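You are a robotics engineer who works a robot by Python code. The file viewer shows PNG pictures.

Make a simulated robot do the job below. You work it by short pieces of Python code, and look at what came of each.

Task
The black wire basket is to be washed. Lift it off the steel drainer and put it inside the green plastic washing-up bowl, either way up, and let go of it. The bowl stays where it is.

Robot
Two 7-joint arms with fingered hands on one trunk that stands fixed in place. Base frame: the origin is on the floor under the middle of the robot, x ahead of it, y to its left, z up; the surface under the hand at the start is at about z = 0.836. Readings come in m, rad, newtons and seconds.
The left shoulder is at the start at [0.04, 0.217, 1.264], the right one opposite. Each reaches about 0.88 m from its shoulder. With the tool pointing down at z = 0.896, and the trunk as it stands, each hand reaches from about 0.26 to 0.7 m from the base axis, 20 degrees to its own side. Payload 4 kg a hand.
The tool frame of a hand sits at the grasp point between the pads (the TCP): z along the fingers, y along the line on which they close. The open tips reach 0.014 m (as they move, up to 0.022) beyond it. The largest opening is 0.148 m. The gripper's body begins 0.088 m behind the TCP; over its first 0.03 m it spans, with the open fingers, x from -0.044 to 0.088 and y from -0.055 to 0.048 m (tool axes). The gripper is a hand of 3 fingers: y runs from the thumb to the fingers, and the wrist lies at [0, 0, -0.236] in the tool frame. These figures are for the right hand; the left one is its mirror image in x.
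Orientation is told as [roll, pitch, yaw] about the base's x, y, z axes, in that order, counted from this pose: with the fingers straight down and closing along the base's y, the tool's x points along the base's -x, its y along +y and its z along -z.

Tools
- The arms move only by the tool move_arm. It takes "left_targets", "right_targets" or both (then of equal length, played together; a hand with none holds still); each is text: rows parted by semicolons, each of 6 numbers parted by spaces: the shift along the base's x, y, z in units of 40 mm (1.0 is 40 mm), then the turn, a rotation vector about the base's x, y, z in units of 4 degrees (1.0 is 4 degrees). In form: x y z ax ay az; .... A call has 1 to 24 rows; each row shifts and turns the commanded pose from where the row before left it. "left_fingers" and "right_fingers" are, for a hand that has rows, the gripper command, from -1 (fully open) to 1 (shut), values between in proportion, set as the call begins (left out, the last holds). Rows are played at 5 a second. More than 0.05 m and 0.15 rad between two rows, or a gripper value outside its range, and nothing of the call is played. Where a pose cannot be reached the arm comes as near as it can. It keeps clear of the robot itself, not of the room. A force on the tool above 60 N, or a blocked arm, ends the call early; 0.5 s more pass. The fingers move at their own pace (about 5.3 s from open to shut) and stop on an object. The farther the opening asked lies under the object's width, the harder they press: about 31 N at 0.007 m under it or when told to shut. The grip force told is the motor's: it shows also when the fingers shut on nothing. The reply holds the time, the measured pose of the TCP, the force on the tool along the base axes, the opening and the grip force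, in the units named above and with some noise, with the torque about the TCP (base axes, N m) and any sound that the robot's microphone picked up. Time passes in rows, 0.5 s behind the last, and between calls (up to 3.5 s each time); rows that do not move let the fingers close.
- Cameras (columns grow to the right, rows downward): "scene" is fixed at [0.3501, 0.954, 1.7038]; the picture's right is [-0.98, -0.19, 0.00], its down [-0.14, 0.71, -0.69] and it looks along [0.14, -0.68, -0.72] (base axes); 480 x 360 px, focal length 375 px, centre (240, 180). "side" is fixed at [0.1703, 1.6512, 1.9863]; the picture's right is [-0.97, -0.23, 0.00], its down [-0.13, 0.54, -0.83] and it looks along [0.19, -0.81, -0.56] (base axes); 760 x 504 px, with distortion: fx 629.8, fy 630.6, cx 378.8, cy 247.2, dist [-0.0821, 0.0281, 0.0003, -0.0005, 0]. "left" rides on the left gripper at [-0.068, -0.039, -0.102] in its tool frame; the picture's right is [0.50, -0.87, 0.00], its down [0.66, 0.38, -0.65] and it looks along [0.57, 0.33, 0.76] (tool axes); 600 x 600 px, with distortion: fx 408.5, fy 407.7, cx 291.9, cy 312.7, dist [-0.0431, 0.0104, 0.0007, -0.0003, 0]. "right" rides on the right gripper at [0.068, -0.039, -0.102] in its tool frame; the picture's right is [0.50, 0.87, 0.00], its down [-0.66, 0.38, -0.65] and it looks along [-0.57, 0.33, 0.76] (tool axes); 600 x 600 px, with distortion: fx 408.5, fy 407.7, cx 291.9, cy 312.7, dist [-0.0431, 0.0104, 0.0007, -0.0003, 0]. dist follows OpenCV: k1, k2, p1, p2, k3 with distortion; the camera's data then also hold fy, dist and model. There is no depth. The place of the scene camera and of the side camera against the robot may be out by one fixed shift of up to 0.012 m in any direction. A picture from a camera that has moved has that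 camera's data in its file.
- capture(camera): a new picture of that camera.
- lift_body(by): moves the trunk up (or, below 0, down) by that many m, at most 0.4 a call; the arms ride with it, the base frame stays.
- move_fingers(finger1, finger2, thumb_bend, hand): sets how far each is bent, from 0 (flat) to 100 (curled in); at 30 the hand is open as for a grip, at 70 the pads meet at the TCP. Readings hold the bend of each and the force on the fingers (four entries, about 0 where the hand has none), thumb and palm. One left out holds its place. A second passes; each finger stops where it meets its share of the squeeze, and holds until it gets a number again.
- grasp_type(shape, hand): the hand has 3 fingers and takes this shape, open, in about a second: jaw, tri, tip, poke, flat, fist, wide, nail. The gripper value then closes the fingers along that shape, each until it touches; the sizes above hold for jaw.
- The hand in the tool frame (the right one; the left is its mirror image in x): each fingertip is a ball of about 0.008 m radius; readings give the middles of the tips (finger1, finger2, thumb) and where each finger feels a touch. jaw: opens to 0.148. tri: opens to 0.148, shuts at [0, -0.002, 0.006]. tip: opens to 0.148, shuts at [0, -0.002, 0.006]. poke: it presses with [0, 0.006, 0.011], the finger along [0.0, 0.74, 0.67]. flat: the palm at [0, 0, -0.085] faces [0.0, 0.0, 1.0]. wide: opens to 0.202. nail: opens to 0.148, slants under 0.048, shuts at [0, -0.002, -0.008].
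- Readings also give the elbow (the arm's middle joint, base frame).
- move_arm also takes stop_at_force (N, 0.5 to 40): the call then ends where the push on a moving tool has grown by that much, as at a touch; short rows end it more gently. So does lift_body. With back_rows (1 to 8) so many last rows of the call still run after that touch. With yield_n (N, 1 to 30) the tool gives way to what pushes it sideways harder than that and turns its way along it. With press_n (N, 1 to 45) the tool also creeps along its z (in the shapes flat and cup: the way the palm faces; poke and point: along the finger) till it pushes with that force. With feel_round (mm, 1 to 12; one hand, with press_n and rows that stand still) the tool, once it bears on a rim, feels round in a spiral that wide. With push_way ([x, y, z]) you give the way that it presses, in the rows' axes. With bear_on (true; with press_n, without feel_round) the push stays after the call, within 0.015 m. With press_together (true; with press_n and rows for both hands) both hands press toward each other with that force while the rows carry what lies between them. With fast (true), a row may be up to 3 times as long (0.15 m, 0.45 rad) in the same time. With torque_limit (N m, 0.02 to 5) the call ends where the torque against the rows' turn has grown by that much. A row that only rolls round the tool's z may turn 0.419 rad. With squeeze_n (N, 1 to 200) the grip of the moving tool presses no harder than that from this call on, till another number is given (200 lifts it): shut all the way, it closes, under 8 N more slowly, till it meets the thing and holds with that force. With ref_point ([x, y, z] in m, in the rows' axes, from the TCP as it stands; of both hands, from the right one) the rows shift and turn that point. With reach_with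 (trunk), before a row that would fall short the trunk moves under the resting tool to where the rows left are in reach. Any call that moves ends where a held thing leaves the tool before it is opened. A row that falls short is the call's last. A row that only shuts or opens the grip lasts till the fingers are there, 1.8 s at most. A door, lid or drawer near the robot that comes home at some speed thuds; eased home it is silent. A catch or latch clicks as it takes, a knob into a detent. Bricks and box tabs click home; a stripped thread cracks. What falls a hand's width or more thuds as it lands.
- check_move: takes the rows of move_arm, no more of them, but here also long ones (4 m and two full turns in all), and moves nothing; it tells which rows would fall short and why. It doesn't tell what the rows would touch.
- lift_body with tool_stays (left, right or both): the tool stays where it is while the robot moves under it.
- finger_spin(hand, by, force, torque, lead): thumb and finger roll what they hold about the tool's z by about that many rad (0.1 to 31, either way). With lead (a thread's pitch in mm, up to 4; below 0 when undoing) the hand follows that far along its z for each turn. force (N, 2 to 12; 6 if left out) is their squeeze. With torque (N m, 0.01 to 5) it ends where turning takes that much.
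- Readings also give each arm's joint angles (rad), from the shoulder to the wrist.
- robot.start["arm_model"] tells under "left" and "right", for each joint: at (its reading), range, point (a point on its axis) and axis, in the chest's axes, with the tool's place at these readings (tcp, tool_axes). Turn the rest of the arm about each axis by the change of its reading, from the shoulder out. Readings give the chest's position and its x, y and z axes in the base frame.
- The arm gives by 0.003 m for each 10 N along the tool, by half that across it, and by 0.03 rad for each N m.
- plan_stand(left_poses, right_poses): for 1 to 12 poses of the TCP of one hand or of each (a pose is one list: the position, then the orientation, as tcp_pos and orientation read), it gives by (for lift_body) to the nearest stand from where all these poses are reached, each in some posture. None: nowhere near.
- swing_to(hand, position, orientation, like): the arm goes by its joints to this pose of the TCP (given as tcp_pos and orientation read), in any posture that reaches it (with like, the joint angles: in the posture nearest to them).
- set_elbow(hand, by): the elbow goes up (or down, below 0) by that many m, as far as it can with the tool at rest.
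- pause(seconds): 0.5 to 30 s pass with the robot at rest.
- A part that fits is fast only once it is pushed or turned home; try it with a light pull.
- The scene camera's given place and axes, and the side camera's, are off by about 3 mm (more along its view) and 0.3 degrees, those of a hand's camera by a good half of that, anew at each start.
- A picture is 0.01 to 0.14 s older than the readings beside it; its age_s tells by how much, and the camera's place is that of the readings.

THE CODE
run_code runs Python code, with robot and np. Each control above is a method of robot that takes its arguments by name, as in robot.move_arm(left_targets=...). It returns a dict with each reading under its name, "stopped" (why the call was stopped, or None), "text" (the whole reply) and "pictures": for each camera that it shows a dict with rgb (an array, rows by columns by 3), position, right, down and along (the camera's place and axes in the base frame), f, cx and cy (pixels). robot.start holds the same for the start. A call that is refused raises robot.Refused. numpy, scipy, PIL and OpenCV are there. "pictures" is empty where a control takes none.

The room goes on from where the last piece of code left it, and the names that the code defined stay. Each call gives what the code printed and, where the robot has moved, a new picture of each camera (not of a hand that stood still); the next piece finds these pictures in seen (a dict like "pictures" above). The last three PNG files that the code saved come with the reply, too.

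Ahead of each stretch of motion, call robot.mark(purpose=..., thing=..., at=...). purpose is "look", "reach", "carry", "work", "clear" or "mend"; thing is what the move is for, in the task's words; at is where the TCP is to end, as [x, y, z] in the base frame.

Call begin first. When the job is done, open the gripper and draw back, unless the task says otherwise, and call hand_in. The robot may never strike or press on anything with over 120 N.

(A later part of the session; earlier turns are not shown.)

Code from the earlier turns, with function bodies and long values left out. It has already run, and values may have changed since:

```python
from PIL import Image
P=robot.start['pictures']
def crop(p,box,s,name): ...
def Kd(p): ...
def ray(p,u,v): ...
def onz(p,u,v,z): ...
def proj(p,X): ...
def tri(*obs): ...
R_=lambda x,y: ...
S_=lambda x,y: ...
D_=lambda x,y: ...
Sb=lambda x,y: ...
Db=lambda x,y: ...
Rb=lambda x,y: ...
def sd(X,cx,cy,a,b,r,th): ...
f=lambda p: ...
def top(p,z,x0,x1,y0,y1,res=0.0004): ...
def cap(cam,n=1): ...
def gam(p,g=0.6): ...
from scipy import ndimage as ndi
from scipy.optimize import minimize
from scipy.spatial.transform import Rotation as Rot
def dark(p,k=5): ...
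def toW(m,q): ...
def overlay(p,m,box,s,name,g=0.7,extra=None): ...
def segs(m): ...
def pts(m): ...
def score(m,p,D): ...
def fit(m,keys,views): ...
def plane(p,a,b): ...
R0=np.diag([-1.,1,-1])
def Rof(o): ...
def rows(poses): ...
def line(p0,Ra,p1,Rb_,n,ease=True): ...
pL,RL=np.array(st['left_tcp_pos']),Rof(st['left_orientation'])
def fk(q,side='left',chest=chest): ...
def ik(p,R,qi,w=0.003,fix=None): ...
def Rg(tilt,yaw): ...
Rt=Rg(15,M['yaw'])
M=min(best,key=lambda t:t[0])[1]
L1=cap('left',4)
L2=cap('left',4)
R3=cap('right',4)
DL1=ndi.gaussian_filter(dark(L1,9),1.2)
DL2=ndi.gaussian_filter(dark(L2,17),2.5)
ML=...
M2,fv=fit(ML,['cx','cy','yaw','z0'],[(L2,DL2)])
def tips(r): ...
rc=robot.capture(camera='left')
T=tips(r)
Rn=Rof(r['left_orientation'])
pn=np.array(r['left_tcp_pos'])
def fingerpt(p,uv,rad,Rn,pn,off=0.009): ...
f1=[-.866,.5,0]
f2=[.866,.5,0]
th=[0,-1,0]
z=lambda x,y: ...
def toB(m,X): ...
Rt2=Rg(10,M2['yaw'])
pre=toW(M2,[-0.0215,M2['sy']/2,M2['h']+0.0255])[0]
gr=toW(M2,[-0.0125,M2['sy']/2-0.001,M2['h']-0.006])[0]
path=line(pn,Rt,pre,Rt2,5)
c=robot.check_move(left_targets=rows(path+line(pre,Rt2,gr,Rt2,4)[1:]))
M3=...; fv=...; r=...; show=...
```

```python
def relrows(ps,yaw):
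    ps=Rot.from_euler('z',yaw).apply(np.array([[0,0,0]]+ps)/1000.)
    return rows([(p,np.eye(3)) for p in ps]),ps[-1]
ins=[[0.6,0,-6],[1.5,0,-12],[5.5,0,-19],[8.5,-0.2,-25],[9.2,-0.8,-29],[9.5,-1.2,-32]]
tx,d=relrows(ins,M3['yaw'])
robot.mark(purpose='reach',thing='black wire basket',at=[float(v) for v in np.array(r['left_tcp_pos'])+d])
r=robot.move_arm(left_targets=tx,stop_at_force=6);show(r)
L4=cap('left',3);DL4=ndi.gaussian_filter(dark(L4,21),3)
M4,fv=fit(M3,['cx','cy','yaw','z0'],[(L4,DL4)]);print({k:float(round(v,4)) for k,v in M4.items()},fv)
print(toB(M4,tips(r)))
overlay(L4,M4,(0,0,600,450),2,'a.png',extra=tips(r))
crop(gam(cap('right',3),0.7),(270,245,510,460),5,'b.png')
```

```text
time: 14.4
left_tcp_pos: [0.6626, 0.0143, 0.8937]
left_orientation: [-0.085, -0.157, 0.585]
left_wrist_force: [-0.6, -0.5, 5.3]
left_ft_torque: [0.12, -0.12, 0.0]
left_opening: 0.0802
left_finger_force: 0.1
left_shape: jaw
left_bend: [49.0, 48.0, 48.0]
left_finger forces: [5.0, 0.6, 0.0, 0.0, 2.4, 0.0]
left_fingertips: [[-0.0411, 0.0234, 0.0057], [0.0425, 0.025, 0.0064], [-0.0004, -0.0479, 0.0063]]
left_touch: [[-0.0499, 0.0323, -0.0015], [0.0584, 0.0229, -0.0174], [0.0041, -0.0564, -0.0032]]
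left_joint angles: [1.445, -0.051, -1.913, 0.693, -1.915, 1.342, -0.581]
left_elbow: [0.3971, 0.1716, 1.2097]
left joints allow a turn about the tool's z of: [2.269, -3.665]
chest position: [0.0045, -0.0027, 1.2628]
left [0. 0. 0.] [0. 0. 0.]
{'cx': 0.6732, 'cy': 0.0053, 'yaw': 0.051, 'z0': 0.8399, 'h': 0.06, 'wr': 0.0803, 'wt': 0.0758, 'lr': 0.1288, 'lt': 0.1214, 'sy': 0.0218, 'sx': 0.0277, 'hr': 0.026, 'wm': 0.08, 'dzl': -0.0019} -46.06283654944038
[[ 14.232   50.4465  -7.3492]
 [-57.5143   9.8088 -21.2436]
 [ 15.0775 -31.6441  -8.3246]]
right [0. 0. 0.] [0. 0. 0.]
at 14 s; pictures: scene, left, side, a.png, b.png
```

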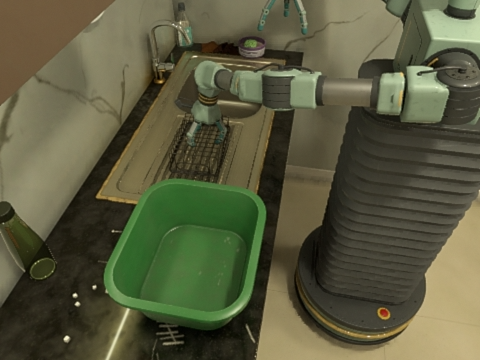

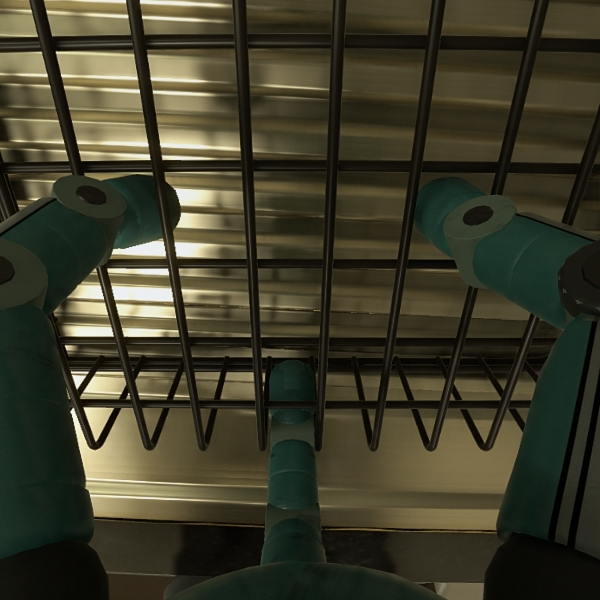

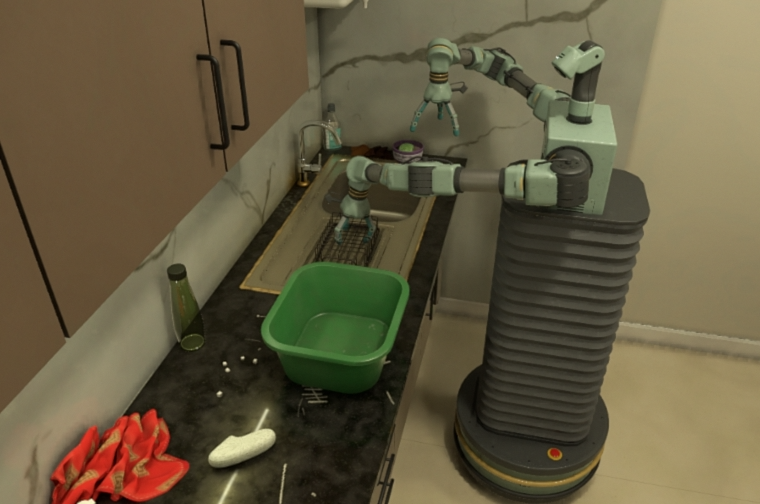

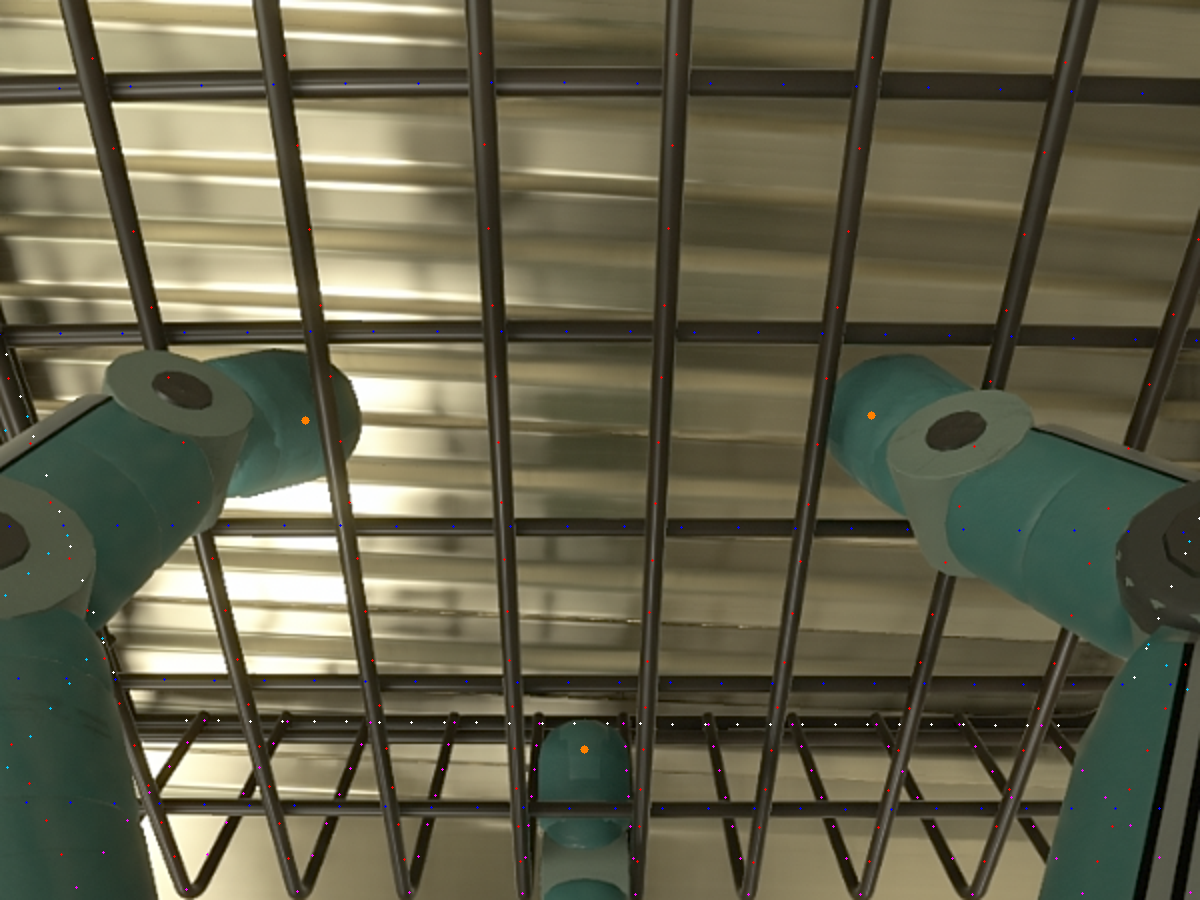

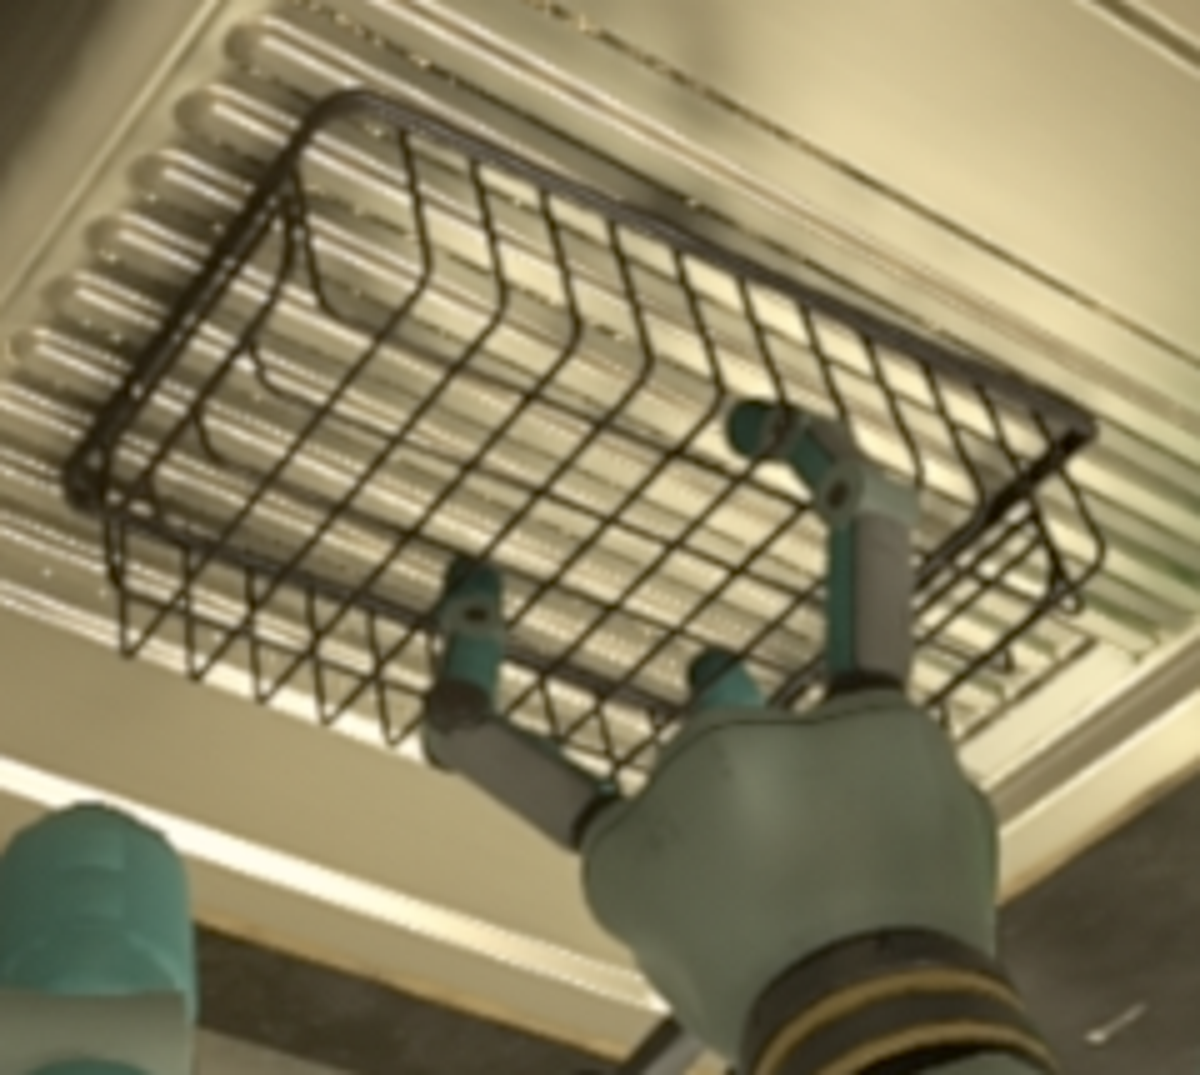

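```python
r=robot.move_arm(left_targets='0 0 0 0 0 0',left_fingers=1,squeeze_n=18);show(r)
L5=cap('left',3);DL5=ndi.gaussian_filter(dark(L5,21),3)
M5,fv=fit(M4,['cx','cy','yaw','z0'],[(L5,DL5)]);print({k:float(round(v,4)) for k,v in M5.items()},fv)
print(toB(M5,tips(r)))
overlay(L5,M5,(0,0,600,450),2,'a.png',extra=tips(r))
crop(gam(cap('right',3),0.7),(270,245,510,460),5,'b.png')
```

```text
time: 17.4
left_tcp_pos: [0.6616, 0.0139, 0.8924]
left_orientation: [-0.09, -0.151, 0.584]
left_wrist_force: [-0.6, -0.3, -1.0]
left_mean force: [-0.19, -0.47, 1.22]
left_ft_torque: [-0.08, 0.0, 0.0]
left_opening: 0.0566
left_finger_force: 17.5
left_shape: jaw
left_bend: [57.0, 61.0, 53.0]
left_finger forces: [11.5, 14.9, 0.0, 0.0, 23.8, 0.0]
left_fingertips: [[-0.0293, 0.0162, 0.004], [0.0222, 0.0127, 0.003], [0.0002, -0.0373, 0.0054]]
left_touch: [[-0.0391, 0.0196, -0.0122], [0.0373, 0.0196, -0.0201], [0.0003, -0.0398, -0.0086]]
left_joint angles: [1.445, -0.038, -1.911, 0.721, -1.916, 1.337, -0.564]
left_elbow: [0.4021, 0.1738, 1.2073]
left joints allow a turn about the tool's z of: [2.443, -3.665]
chest position: [0.0072, -0.0026, 1.2638]
left [0. 0. 0.] [0. 0. 0.]
{'cx': 0.6738, 'cy': 0.0065, 'yaw': 0.0379, 'z0': 0.8465, 'h': 0.06, 'wr': 0.0803, 'wt': 0.0758, 'lr': 0.1288, 'lt': 0.1214, 'sy': 0.0218, 'sx': 0.0277, 'hr': 0.026, 'wm': 0.08, 'dzl': -0.0019} -36.104154952849164
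[[  5.3636  36.7986 -15.0405]
 [-36.5512   7.3532 -21.4919]
 [  7.7384 -24.2562 -16.1028]]
right [0. 0. 0.] [0. 0. 0.]
at 17 s; pictures: scene, left, side, a.png, b.png
```

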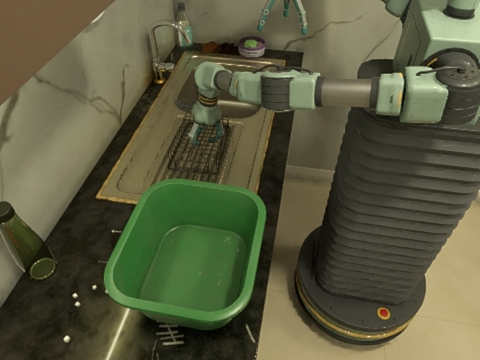

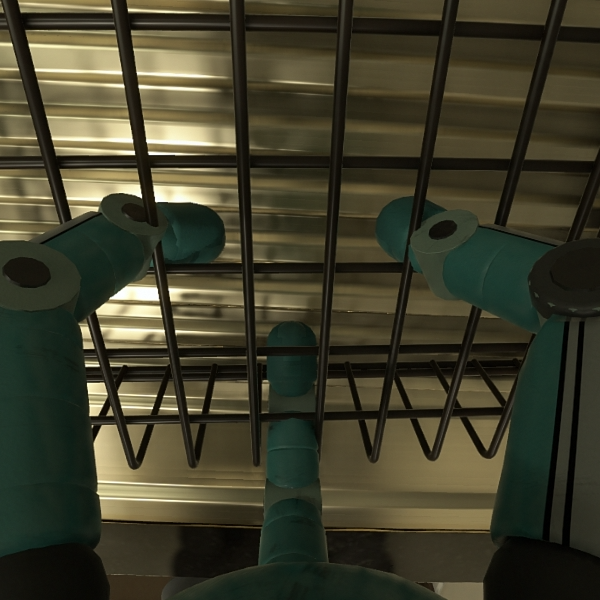

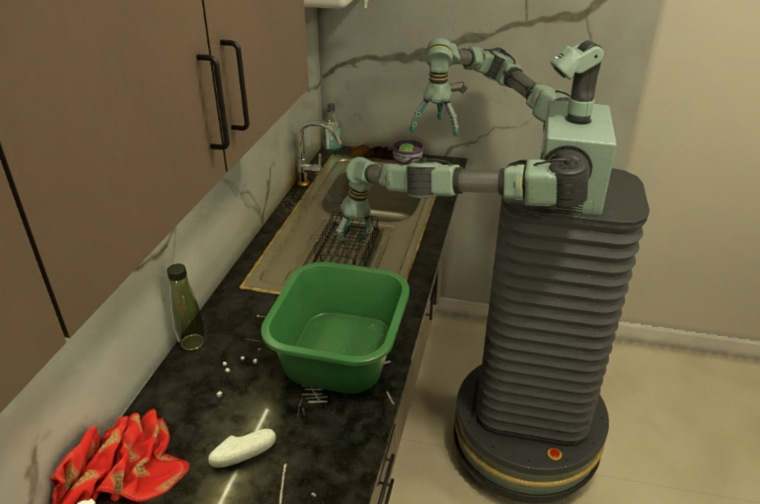

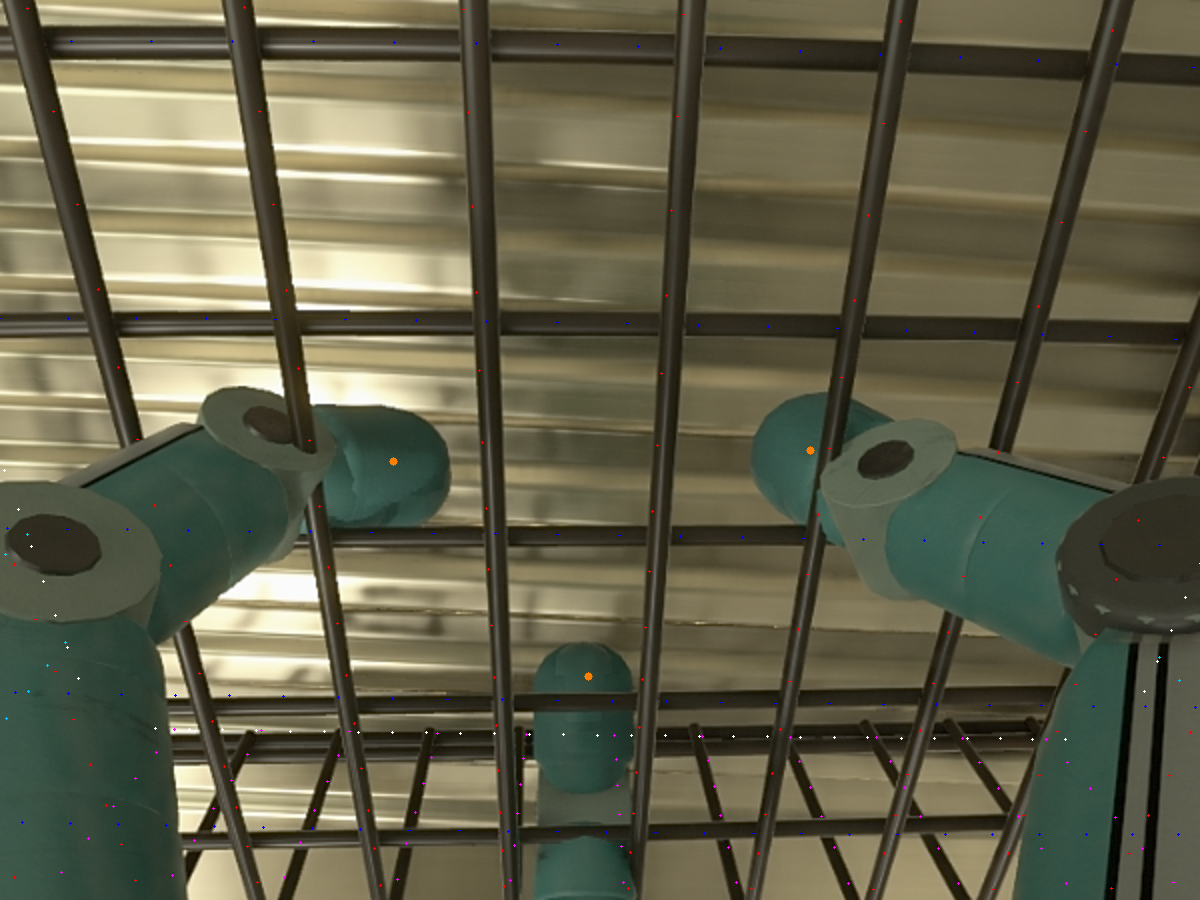

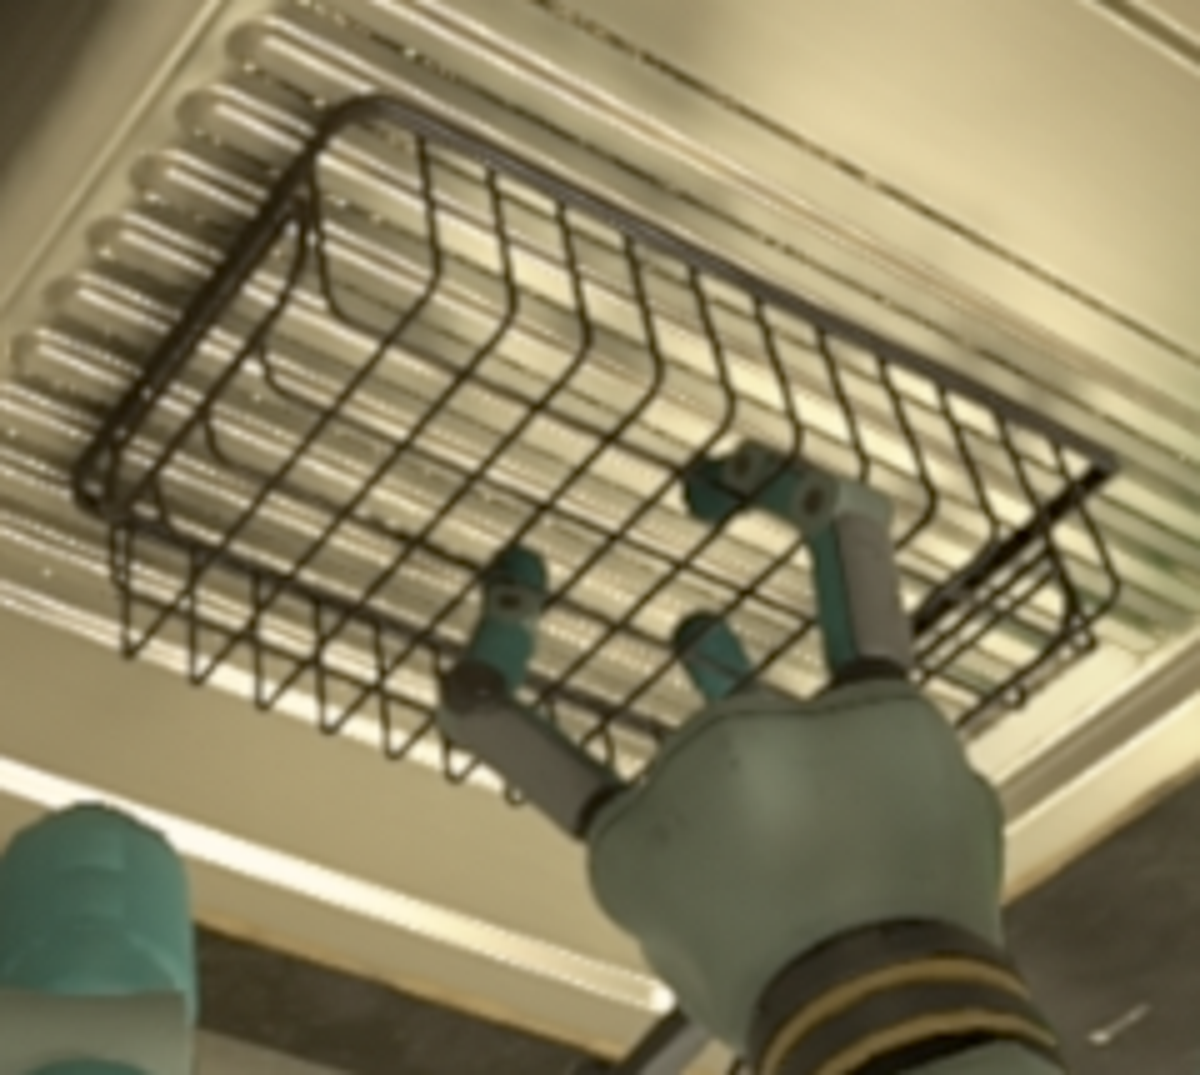

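```python
def RM(m):return Rot.from_euler('xyz',[m.get('roll',0),m.get('pitch',0),m['yaw']])
def CM(m):return np.array([m['cx'],m['cy'],m['z0']+m['h']])
def toW(m,q):return RM(m).apply(np.atleast_2d(q)-[0,0,m['h']])+CM(m)
def toB(m,X):return RM(m).inv().apply(np.atleast_2d(X)-CM(m))*1000
def fit(m,keys,views):
    def mk(x):
        q=dict(m)
        for k,v in zip(keys,x):q[k]=m.get(k,0)+v*(0.01 if k in('yaw','roll','pitch') else 0.0002 if k in('sx','sy') else 0.001)
        return q
    s=minimize(lambda x:-100*sum(score(mk(x),p,D) for p,D in views),np.zeros(len(keys)),method='BFGS',options=dict(eps=0.02,maxiter=100))
    return mk(s.x),s.fun
K6=['cx','cy','z0','roll','pitch','yaw']
pm=lambda m:{k:float(round(m.get(k,0),4)) for k in K6}
M4b,fv=fit(M4,K6,[(L4,DL4)]);print('before',pm(M4b),fv)
M5,fv=fit(M5,K6,[(L5,DL5)]);print('held',pm(M5),fv)
overlay(L5,M5,(0,0,600,500),2,'a.png',extra=tips(r))
pg,Rgr=np.array(r['left_tcp_pos']),Rof(r['left_orientation'])
Rrel=Rgr.T@RM(M5).as_matrix();prel=Rgr.T@(CM(M5)-pg)
Rov=Rot.from_euler('z',0.012).as_matrix()@Rrel.T
pov=np.array([0.559,0.484,1.085])-Rov@prel
print(pov,Rot.from_matrix(Rov@R0).as_euler('xyz'),Rov[:,2])
from scipy.interpolate import PchipInterpolator
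W=np.array([pg,pg+[-0.002,0,0.04],pg+[-0.015,0.012,0.115],pg+[-0.042,0.085,0.182],[0.585,0.26,1.092],pov])
u=np.r_[0,np.cumsum(np.linalg.norm(np.diff(W,axis=0),axis=1))];sp=PchipInterpolator(u/u[-1],W)
t=np.linspace(0,1,23);s=3*t**2-2*t**3
rv=Rot.from_matrix(Rov@Rgr.T).as_rotvec()
carry=[(sp(a),Rot.from_rotvec(rv*np.clip((a-0.05)/0.8,0,1)).as_matrix()@Rgr) for a in s]
for p,R in carry[::2]:
    cs=np.array([[sx*0.083,sy*0.132,-0.063] for sx in(-1,1) for sy in(-1,1)])@(R@Rrel).T+p+R@prel
    print(p,'low',round(cs[:,2].min(),3),'ymax',round(cs[:,1].max(),3))
print(robot.check_move(left_targets=rows(carry))['text'])
```

```text
before {'cx': 0.6732, 'cy': 0.0053, 'z0': 0.8399, 'roll': 0.0004, 'pitch': -0.0001, 'yaw': 0.0512} -46.097249468884854
held {'cx': 0.6738, 'cy': 0.0055, 'z0': 0.8458, 'roll': 0.043, 'pitch': 0.0027, 'yaw': 0.0357} -38.996746290382454
[0.547  0.4921 1.0712] [-0.1284 -0.1308  0.5658] [ 0.1779 -0.0388 -0.9833]
[0.6616 0.0139 0.8924] low 0.837 ymax 0.143
[0.6612 0.0139 0.907 ] low 0.851 ymax 0.143
[0.6582 0.0144 0.9467] low 0.891 ymax 0.143
[0.6473 0.025  1.0045] low 0.95 ymax 0.153
[0.6283 0.0706 1.0608] low 1.007 ymax 0.198
[0.6085 0.1423 1.0828] low 1.03 ymax 0.269
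[0.5911 0.2276 1.0912] low 1.04 ymax 0.354
[0.5761 0.3083 1.0913] low 1.041 ymax 0.434
[0.5638 0.3802 1.0872] low 1.038 ymax 0.505
[0.5546 0.4386 1.0805] low 1.031 ymax 0.563
[0.549  0.4778 1.074 ] low 1.025 ymax 0.603
[0.547  0.4921 1.0712] low 1.022 ymax 0.617
every row is in reach
left fingertips at the last pose, as now bent (base frame): [[0.562, 0.522, 1.069], [0.521, 0.493, 1.063], [0.565, 0.462, 1.071]]
at 17 s; pictures: scene, side, a.png
```

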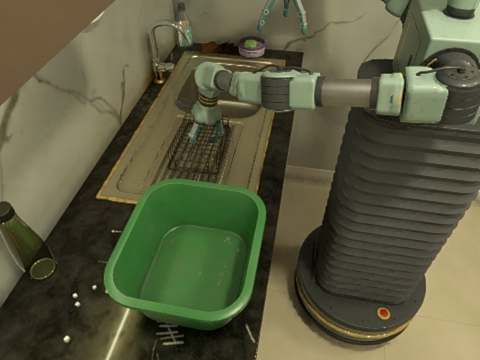

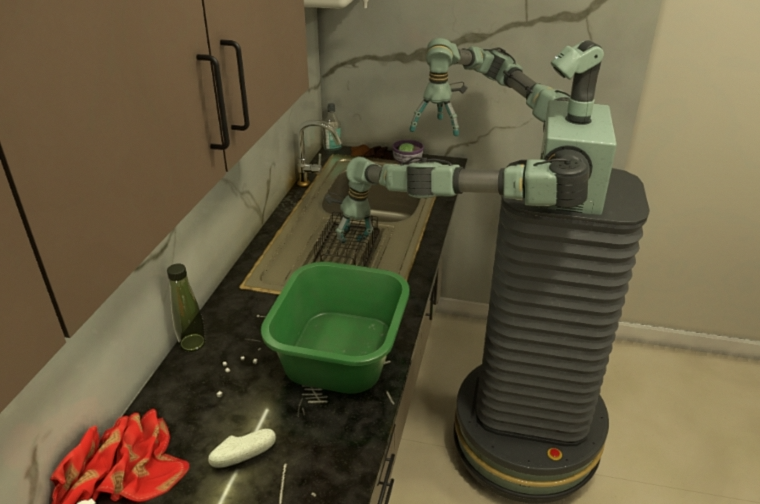

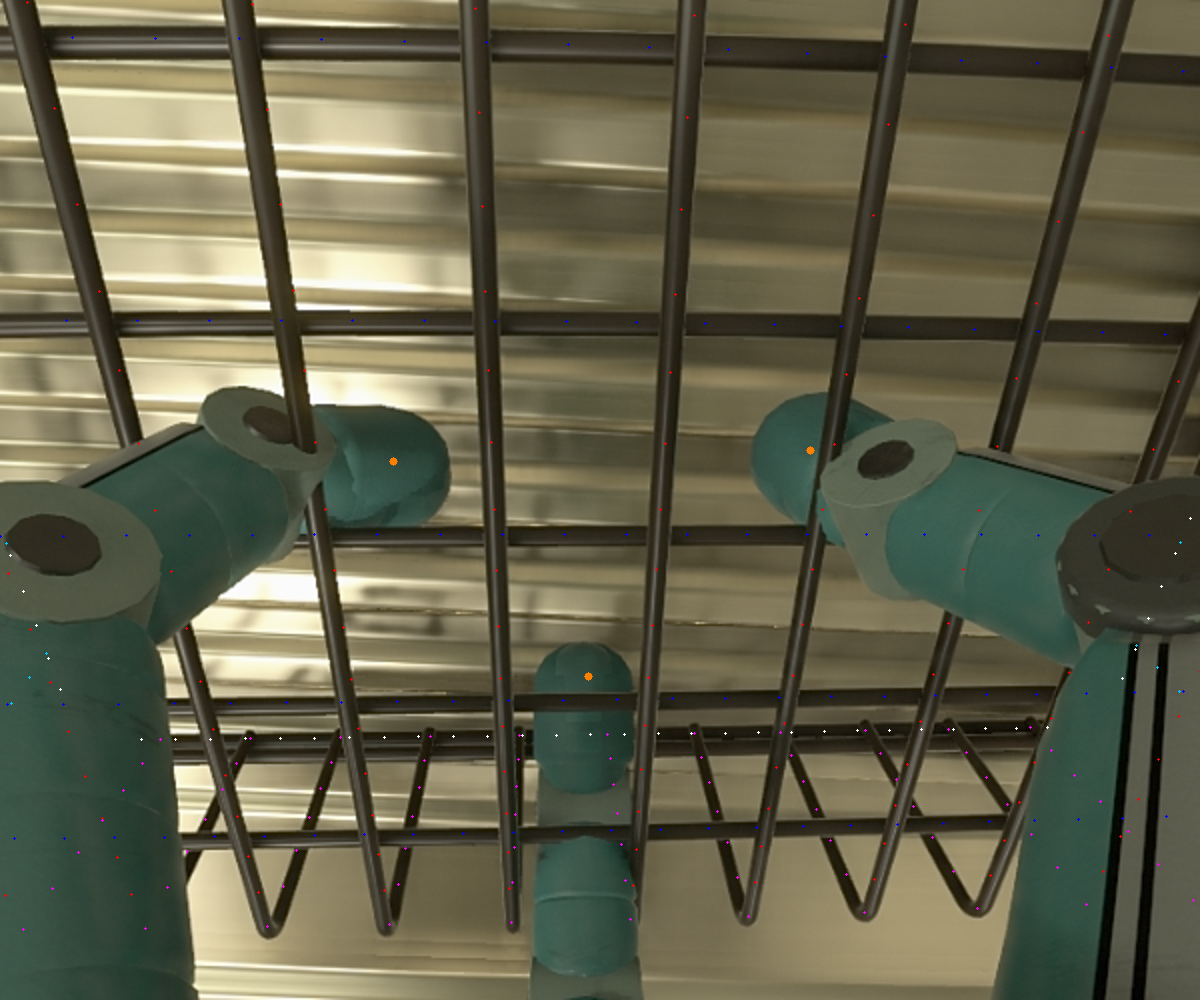

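```python
robot.mark(purpose='carry',thing='black wire basket',at=[float(v) for v in pov])
r=robot.move_arm(left_targets=rows(carry));show(r)
def held(r,m):
    p,R=np.array(r['left_tcp_pos']),Rof(r['left_orientation']);q=dict(m);c=p+R@prel
    q['cx'],q['cy'],q['z0']=c[0],c[1],c[2]-m['h'];q['roll'],q['pitch'],q['yaw']=Rot.from_matrix(R@Rrel).as_euler('xyz');return q
L6=cap('left',4);S6=cap('scene',4);D6=cap('side',4);DL6=ndi.gaussian_filter(dark(L6,21),3)
M6=held(r,M5);print(pm(M6));M6,fv=fit(M6,K6,[(L6,DL6)]);print(pm(M6),fv)
overlay(L6,M6,(0,0,600,600),2,'a.png',extra=tips(r))
overlay(S6,M6,(90,150,280,345),6,'b.png',extra=tips(r))
overlay(D6,M6,(250,230,420,405),6,'c.png',extra=tips(r))
```

```text
time: 23.1
left_tcp_pos: [0.5461, 0.4925, 1.0724]
left_orientation: [-0.126, -0.13, 0.558]
left_wrist_force: [-0.5, 0.3, -2.9]
left_ft_torque: [0.03, 0.05, 0.01]
left_opening: 0.0573
left_finger_force: 18.1
left_shape: jaw
left_bend: [57.0, 62.0, 53.0]
left_finger forces: [8.6, 15.1, 0.0, 0.1, 27.5, 0.0]
left_fingertips: [[-0.0302, 0.0133, 0.0042], [0.023, 0.011, 0.0025], [-0.0002, -0.0376, 0.0051]]
left_touch: [[-0.0411, 0.0169, -0.0119], [0.0393, 0.0174, -0.0216], [0.0, -0.0399, -0.0088]]
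left_joint angles: [1.948, 1.105, -2.025, 1.363, -1.847, 1.56, -1.264]
left_elbow: [0.2189, 0.5309, 1.3221]
left joints allow a turn about the tool's z of: [1.745, -4.363]
chest position: [0.0065, 0.001, 1.264]
left [0. 0. 0.] [0. 0. 0.]
scene [0. 0. 0.] [0. 0. 0.]
side [0. 0. 0.] [0. 0. 0.]
{'cx': 0.5581, 'cy': 0.4843, 'z0': 1.0261, 'roll': 0.0016, 'pitch': 0.0019, 'yaw': 0.0046}
{'cx': 0.5575, 'cy': 0.4836, 'z0': 1.0248, 'roll': 0.0083, 'pitch': 0.0067, 'yaw': 0.0123} -27.951519646075834
at 23 s; pictures: scene, left, side, a.png, b.png, c.png
```

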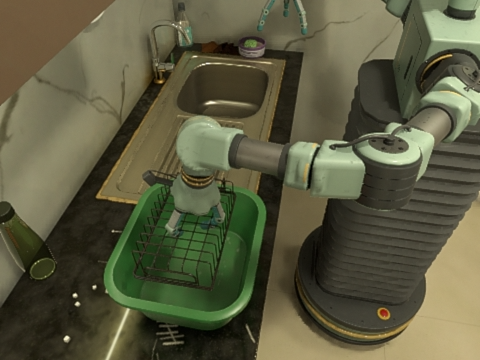

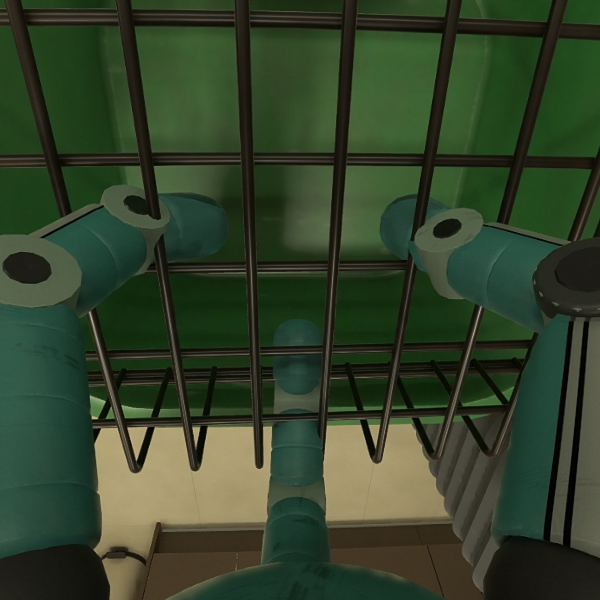

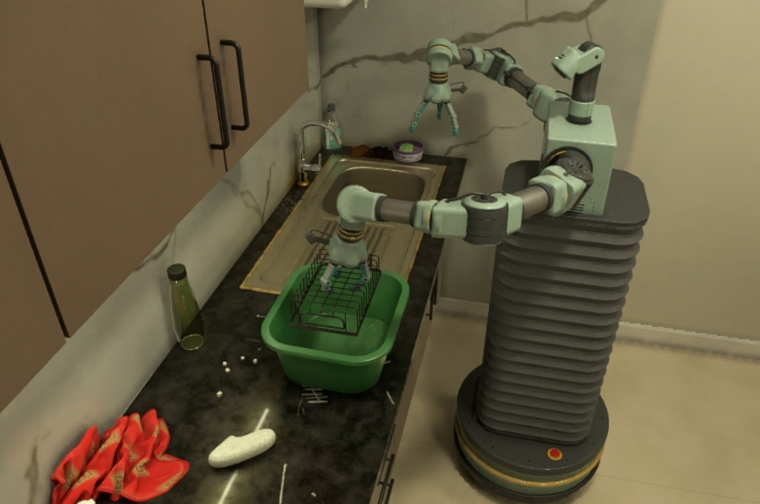

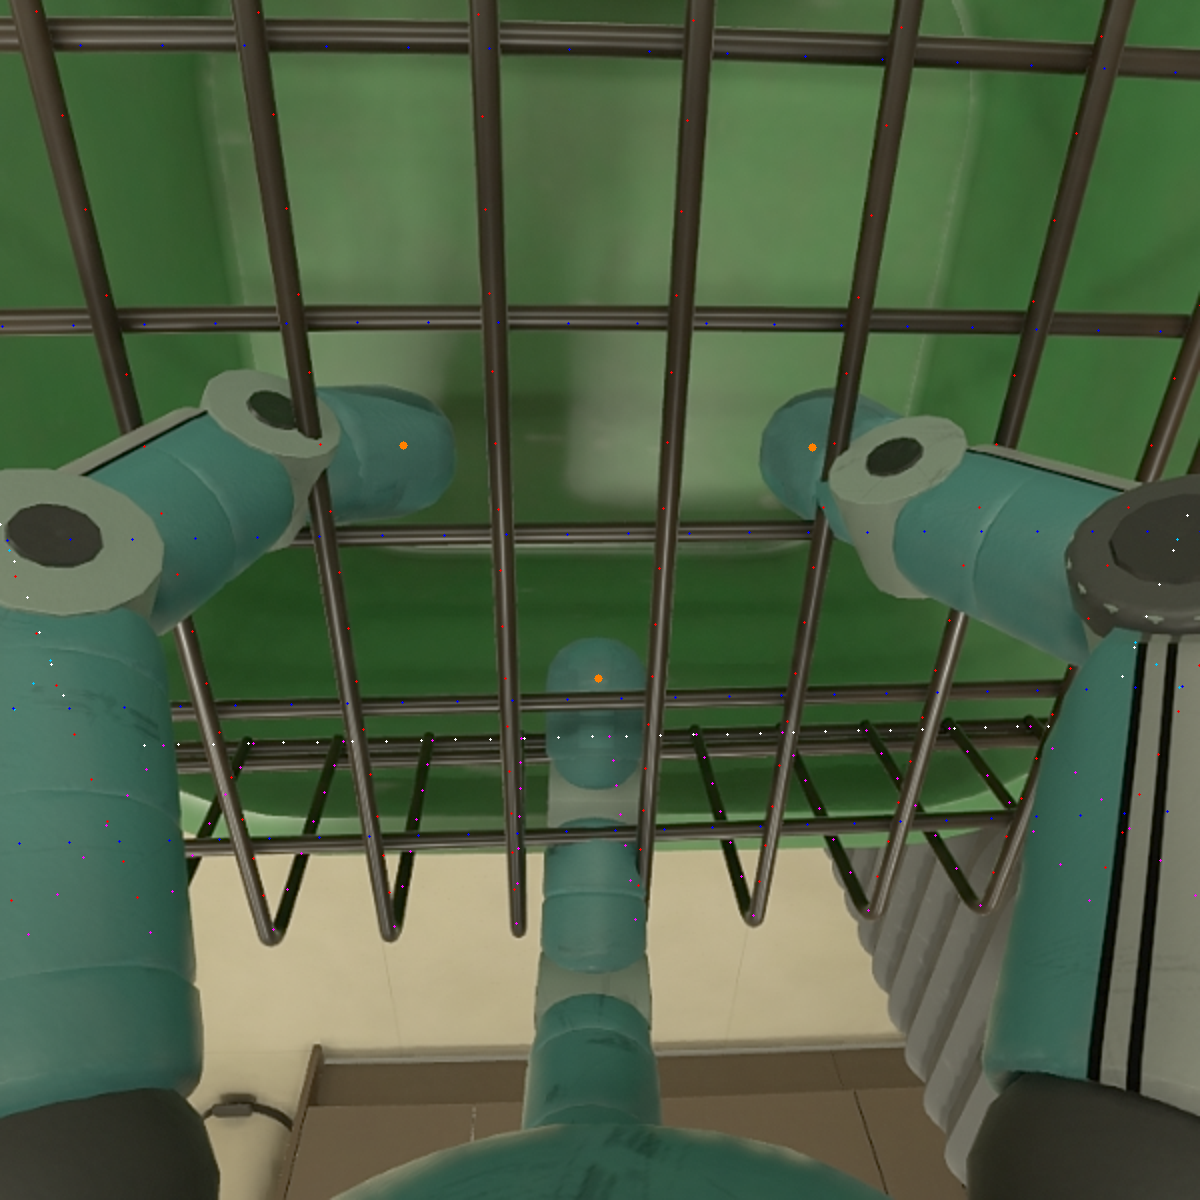

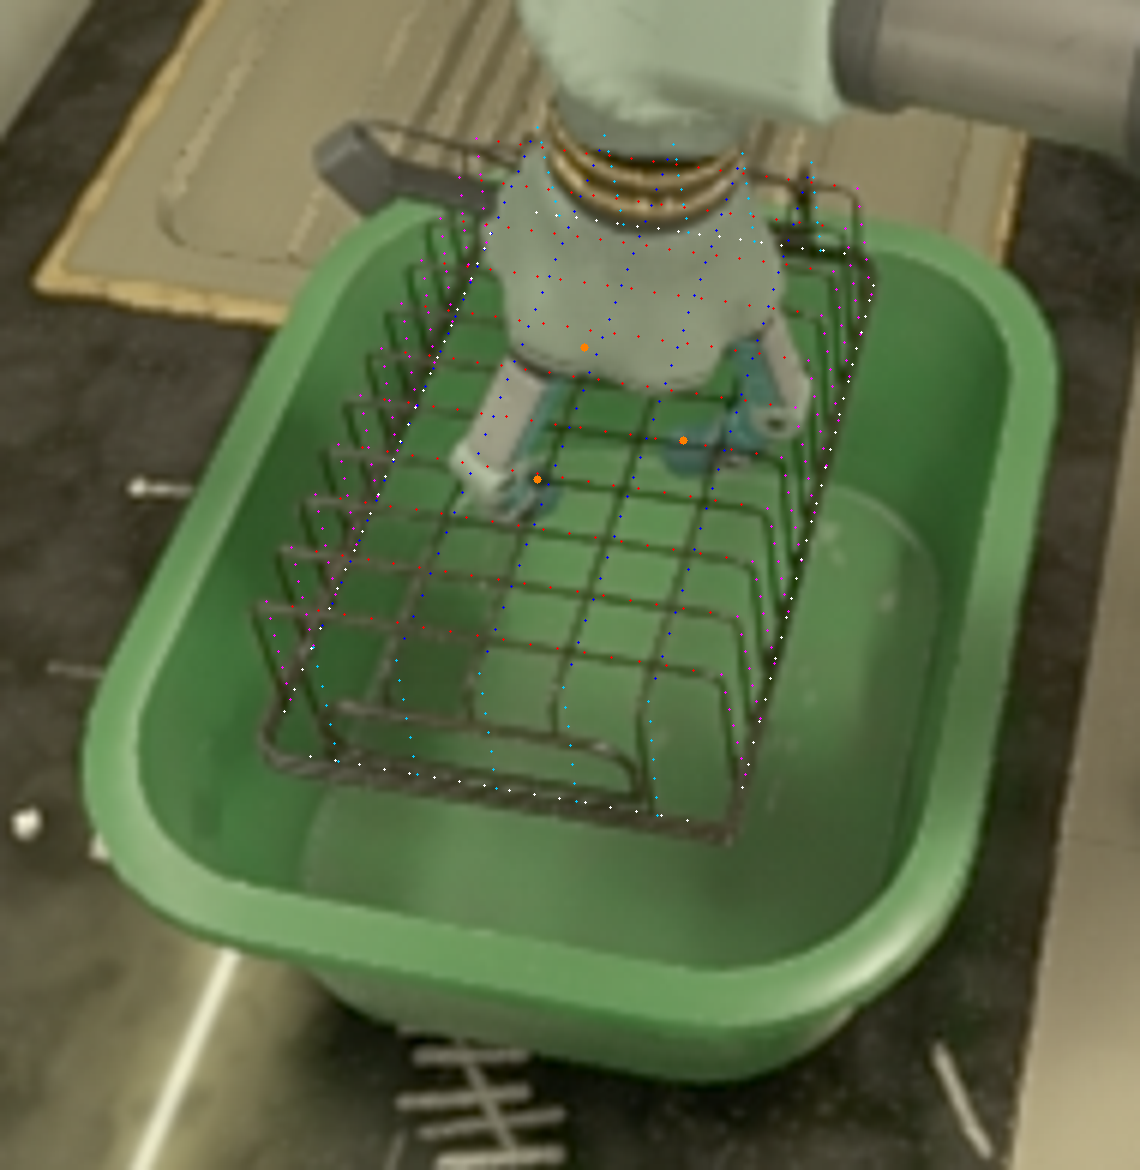

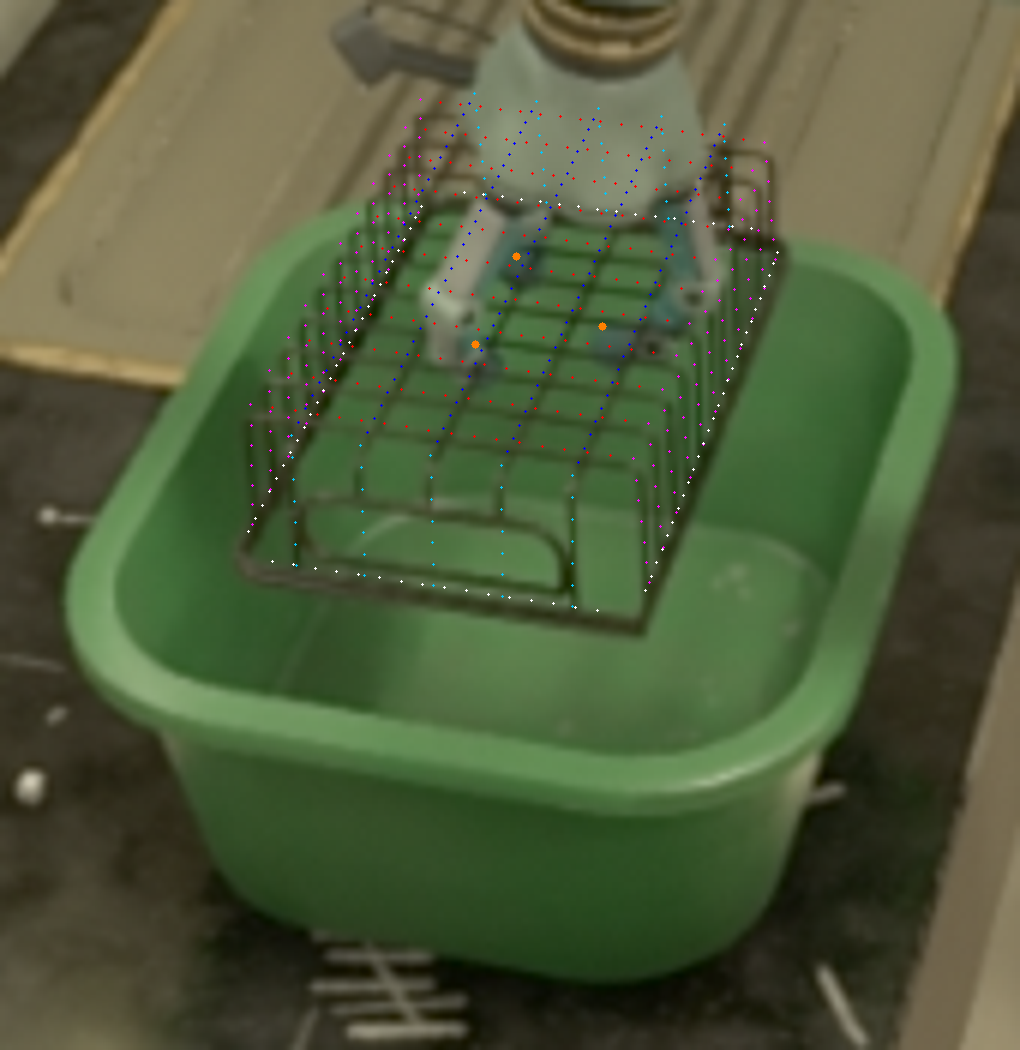

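```python
Image.fromarray(top(gam(L6,0.8),0.84,0.40,0.72,0.28,0.68)).save('a.png')
for q in [(212,100),(226,220),(245,350),(400,550),(600,556),(760,550),(935,290),(955,200),(975,100),(962,15)]:
    print(q,onz(L6,q[0]/2,q[1]/2,0.84))
for q in [(185,790),(250,815),(450,822),(850,812),(970,792),(1030,772)]:
    print('rim',q,onz(L6,q[0]/2,q[1]/2,0.99))
```

```text
(212, 100) [0.6171 0.6176 0.84  ]
(226, 220) [0.5778 0.6196 0.84  ]
(245, 350) [0.5295 0.6207 0.84  ]
(400, 550) [0.4396 0.5655 0.84  ]
(600, 556) [0.437  0.4727 0.84  ]
(760, 550) [0.4406 0.3971 0.84  ]
(935, 290) [0.5583 0.3402 0.84  ]
(955, 200) [0.5916 0.34   0.84  ]
(975, 100) [0.6251 0.3406 0.84  ]
(962, 15) [0.6506 0.3519 0.84  ]
rim (185, 790) [0.4281 0.6107 0.99  ]
rim (250, 815) [0.4175 0.5926 0.99  ]
rim (450, 822) [0.4139 0.5294 0.99  ]
rim (850, 812) [0.4161 0.3981 0.99  ]
rim (970, 792) [0.4241 0.3591 0.99  ]
rim (1030, 772) [0.4323 0.341  0.99  ]
at 23 s; pictures: a.png
```

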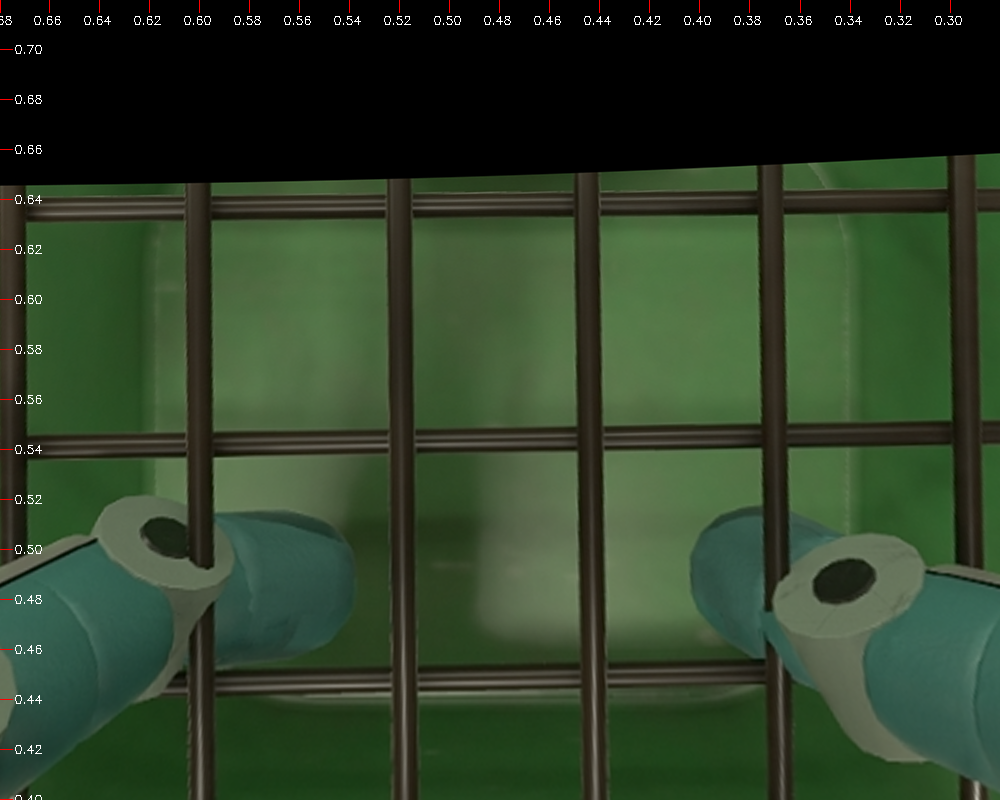

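```python
p6,R6=np.array(r['left_tcp_pos']),Rof(r['left_orientation'])
Rrel=R6.T@RM(M6).as_matrix();prel=R6.T@(CM(M6)-p6)
Rdn=Rot.from_euler('z',0.003).as_matrix()@Rrel.T
pdn=np.array([0.561,0.479,0.922])-Rdn@prel
path=line(p6,R6,pdn,Rdn,10)
c=robot.check_move(left_targets=rows(path+[(pdn-[0,0,0.03],Rdn)]));print(c['text'])
if 'every row' in c['text']:
    robot.mark(purpose='carry',thing='black wire basket',at=[float(v) for v in pdn])
    r=robot.move_arm(left_targets=rows(path));show(r)
    L7=cap('left',4);S7=cap('scene',4);DL7=ndi.gaussian_filter(dark(L7,21),3)
    M7=held(r,M6);print(pm(M7));M7,fv=fit(M7,K6,[(L7,DL7)]);print(pm(M7),fv)
    crop(gam(S7,0.7),(90,150,280,345),6,'b.png')
```

```text
every row is in reach
left fingertips at the last pose, as now bent (base frame): [[0.568, 0.515, 0.876], [0.525, 0.486, 0.87], [0.569, 0.456, 0.878]]
time: 25.7
left_tcp_pos: [0.5502, 0.4874, 0.9073]
left_orientation: [-0.142, -0.137, 0.554]
left_wrist_force: [-3.8, -0.4, 1.4]
left_ft_torque: [-0.1, -0.19, -0.09]
left_opening: 0.0576
left_finger_force: 18.1
left_shape: jaw
left_bend: [57.0, 61.0, 53.0]
left_finger forces: [8.1, 16.1, 0.0, 0.1, 23.2, 0.0]
left_fingertips: [[-0.0316, 0.0118, 0.0036], [0.023, 0.011, 0.0025], [0.0004, -0.0373, 0.0038]]
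left_touch: [[-0.0426, 0.0166, -0.0167], [0.0401, 0.0187, -0.021], [0.0, -0.039, -0.0099]]
left_joint angles: [1.532, 1.059, -1.946, 1.281, -1.768, 1.141, -1.14]
left_elbow: [0.245, 0.521, 1.2448]
left joints allow a turn about the tool's z of: [1.745, -4.189]
chest position: [0.0055, 0.0019, 1.2626]
left [0. 0. 0.] [0. 0. 0.]
scene [0. 0. 0.] [0. 0. 0.]
{'cx': 0.5614, 'cy': 0.4785, 'z0': 0.8599, 'roll': -0.0016, 'pitch': -0.0075, 'yaw': 0.0062}
{'cx': 0.5618, 'cy': 0.4799, 'z0': 0.8633, 'roll': 0.0493, 'pitch': -0.0534, 'yaw': 0.0112} -25.901721010326217
at 26 s; pictures: scene, left, side, b.png
```

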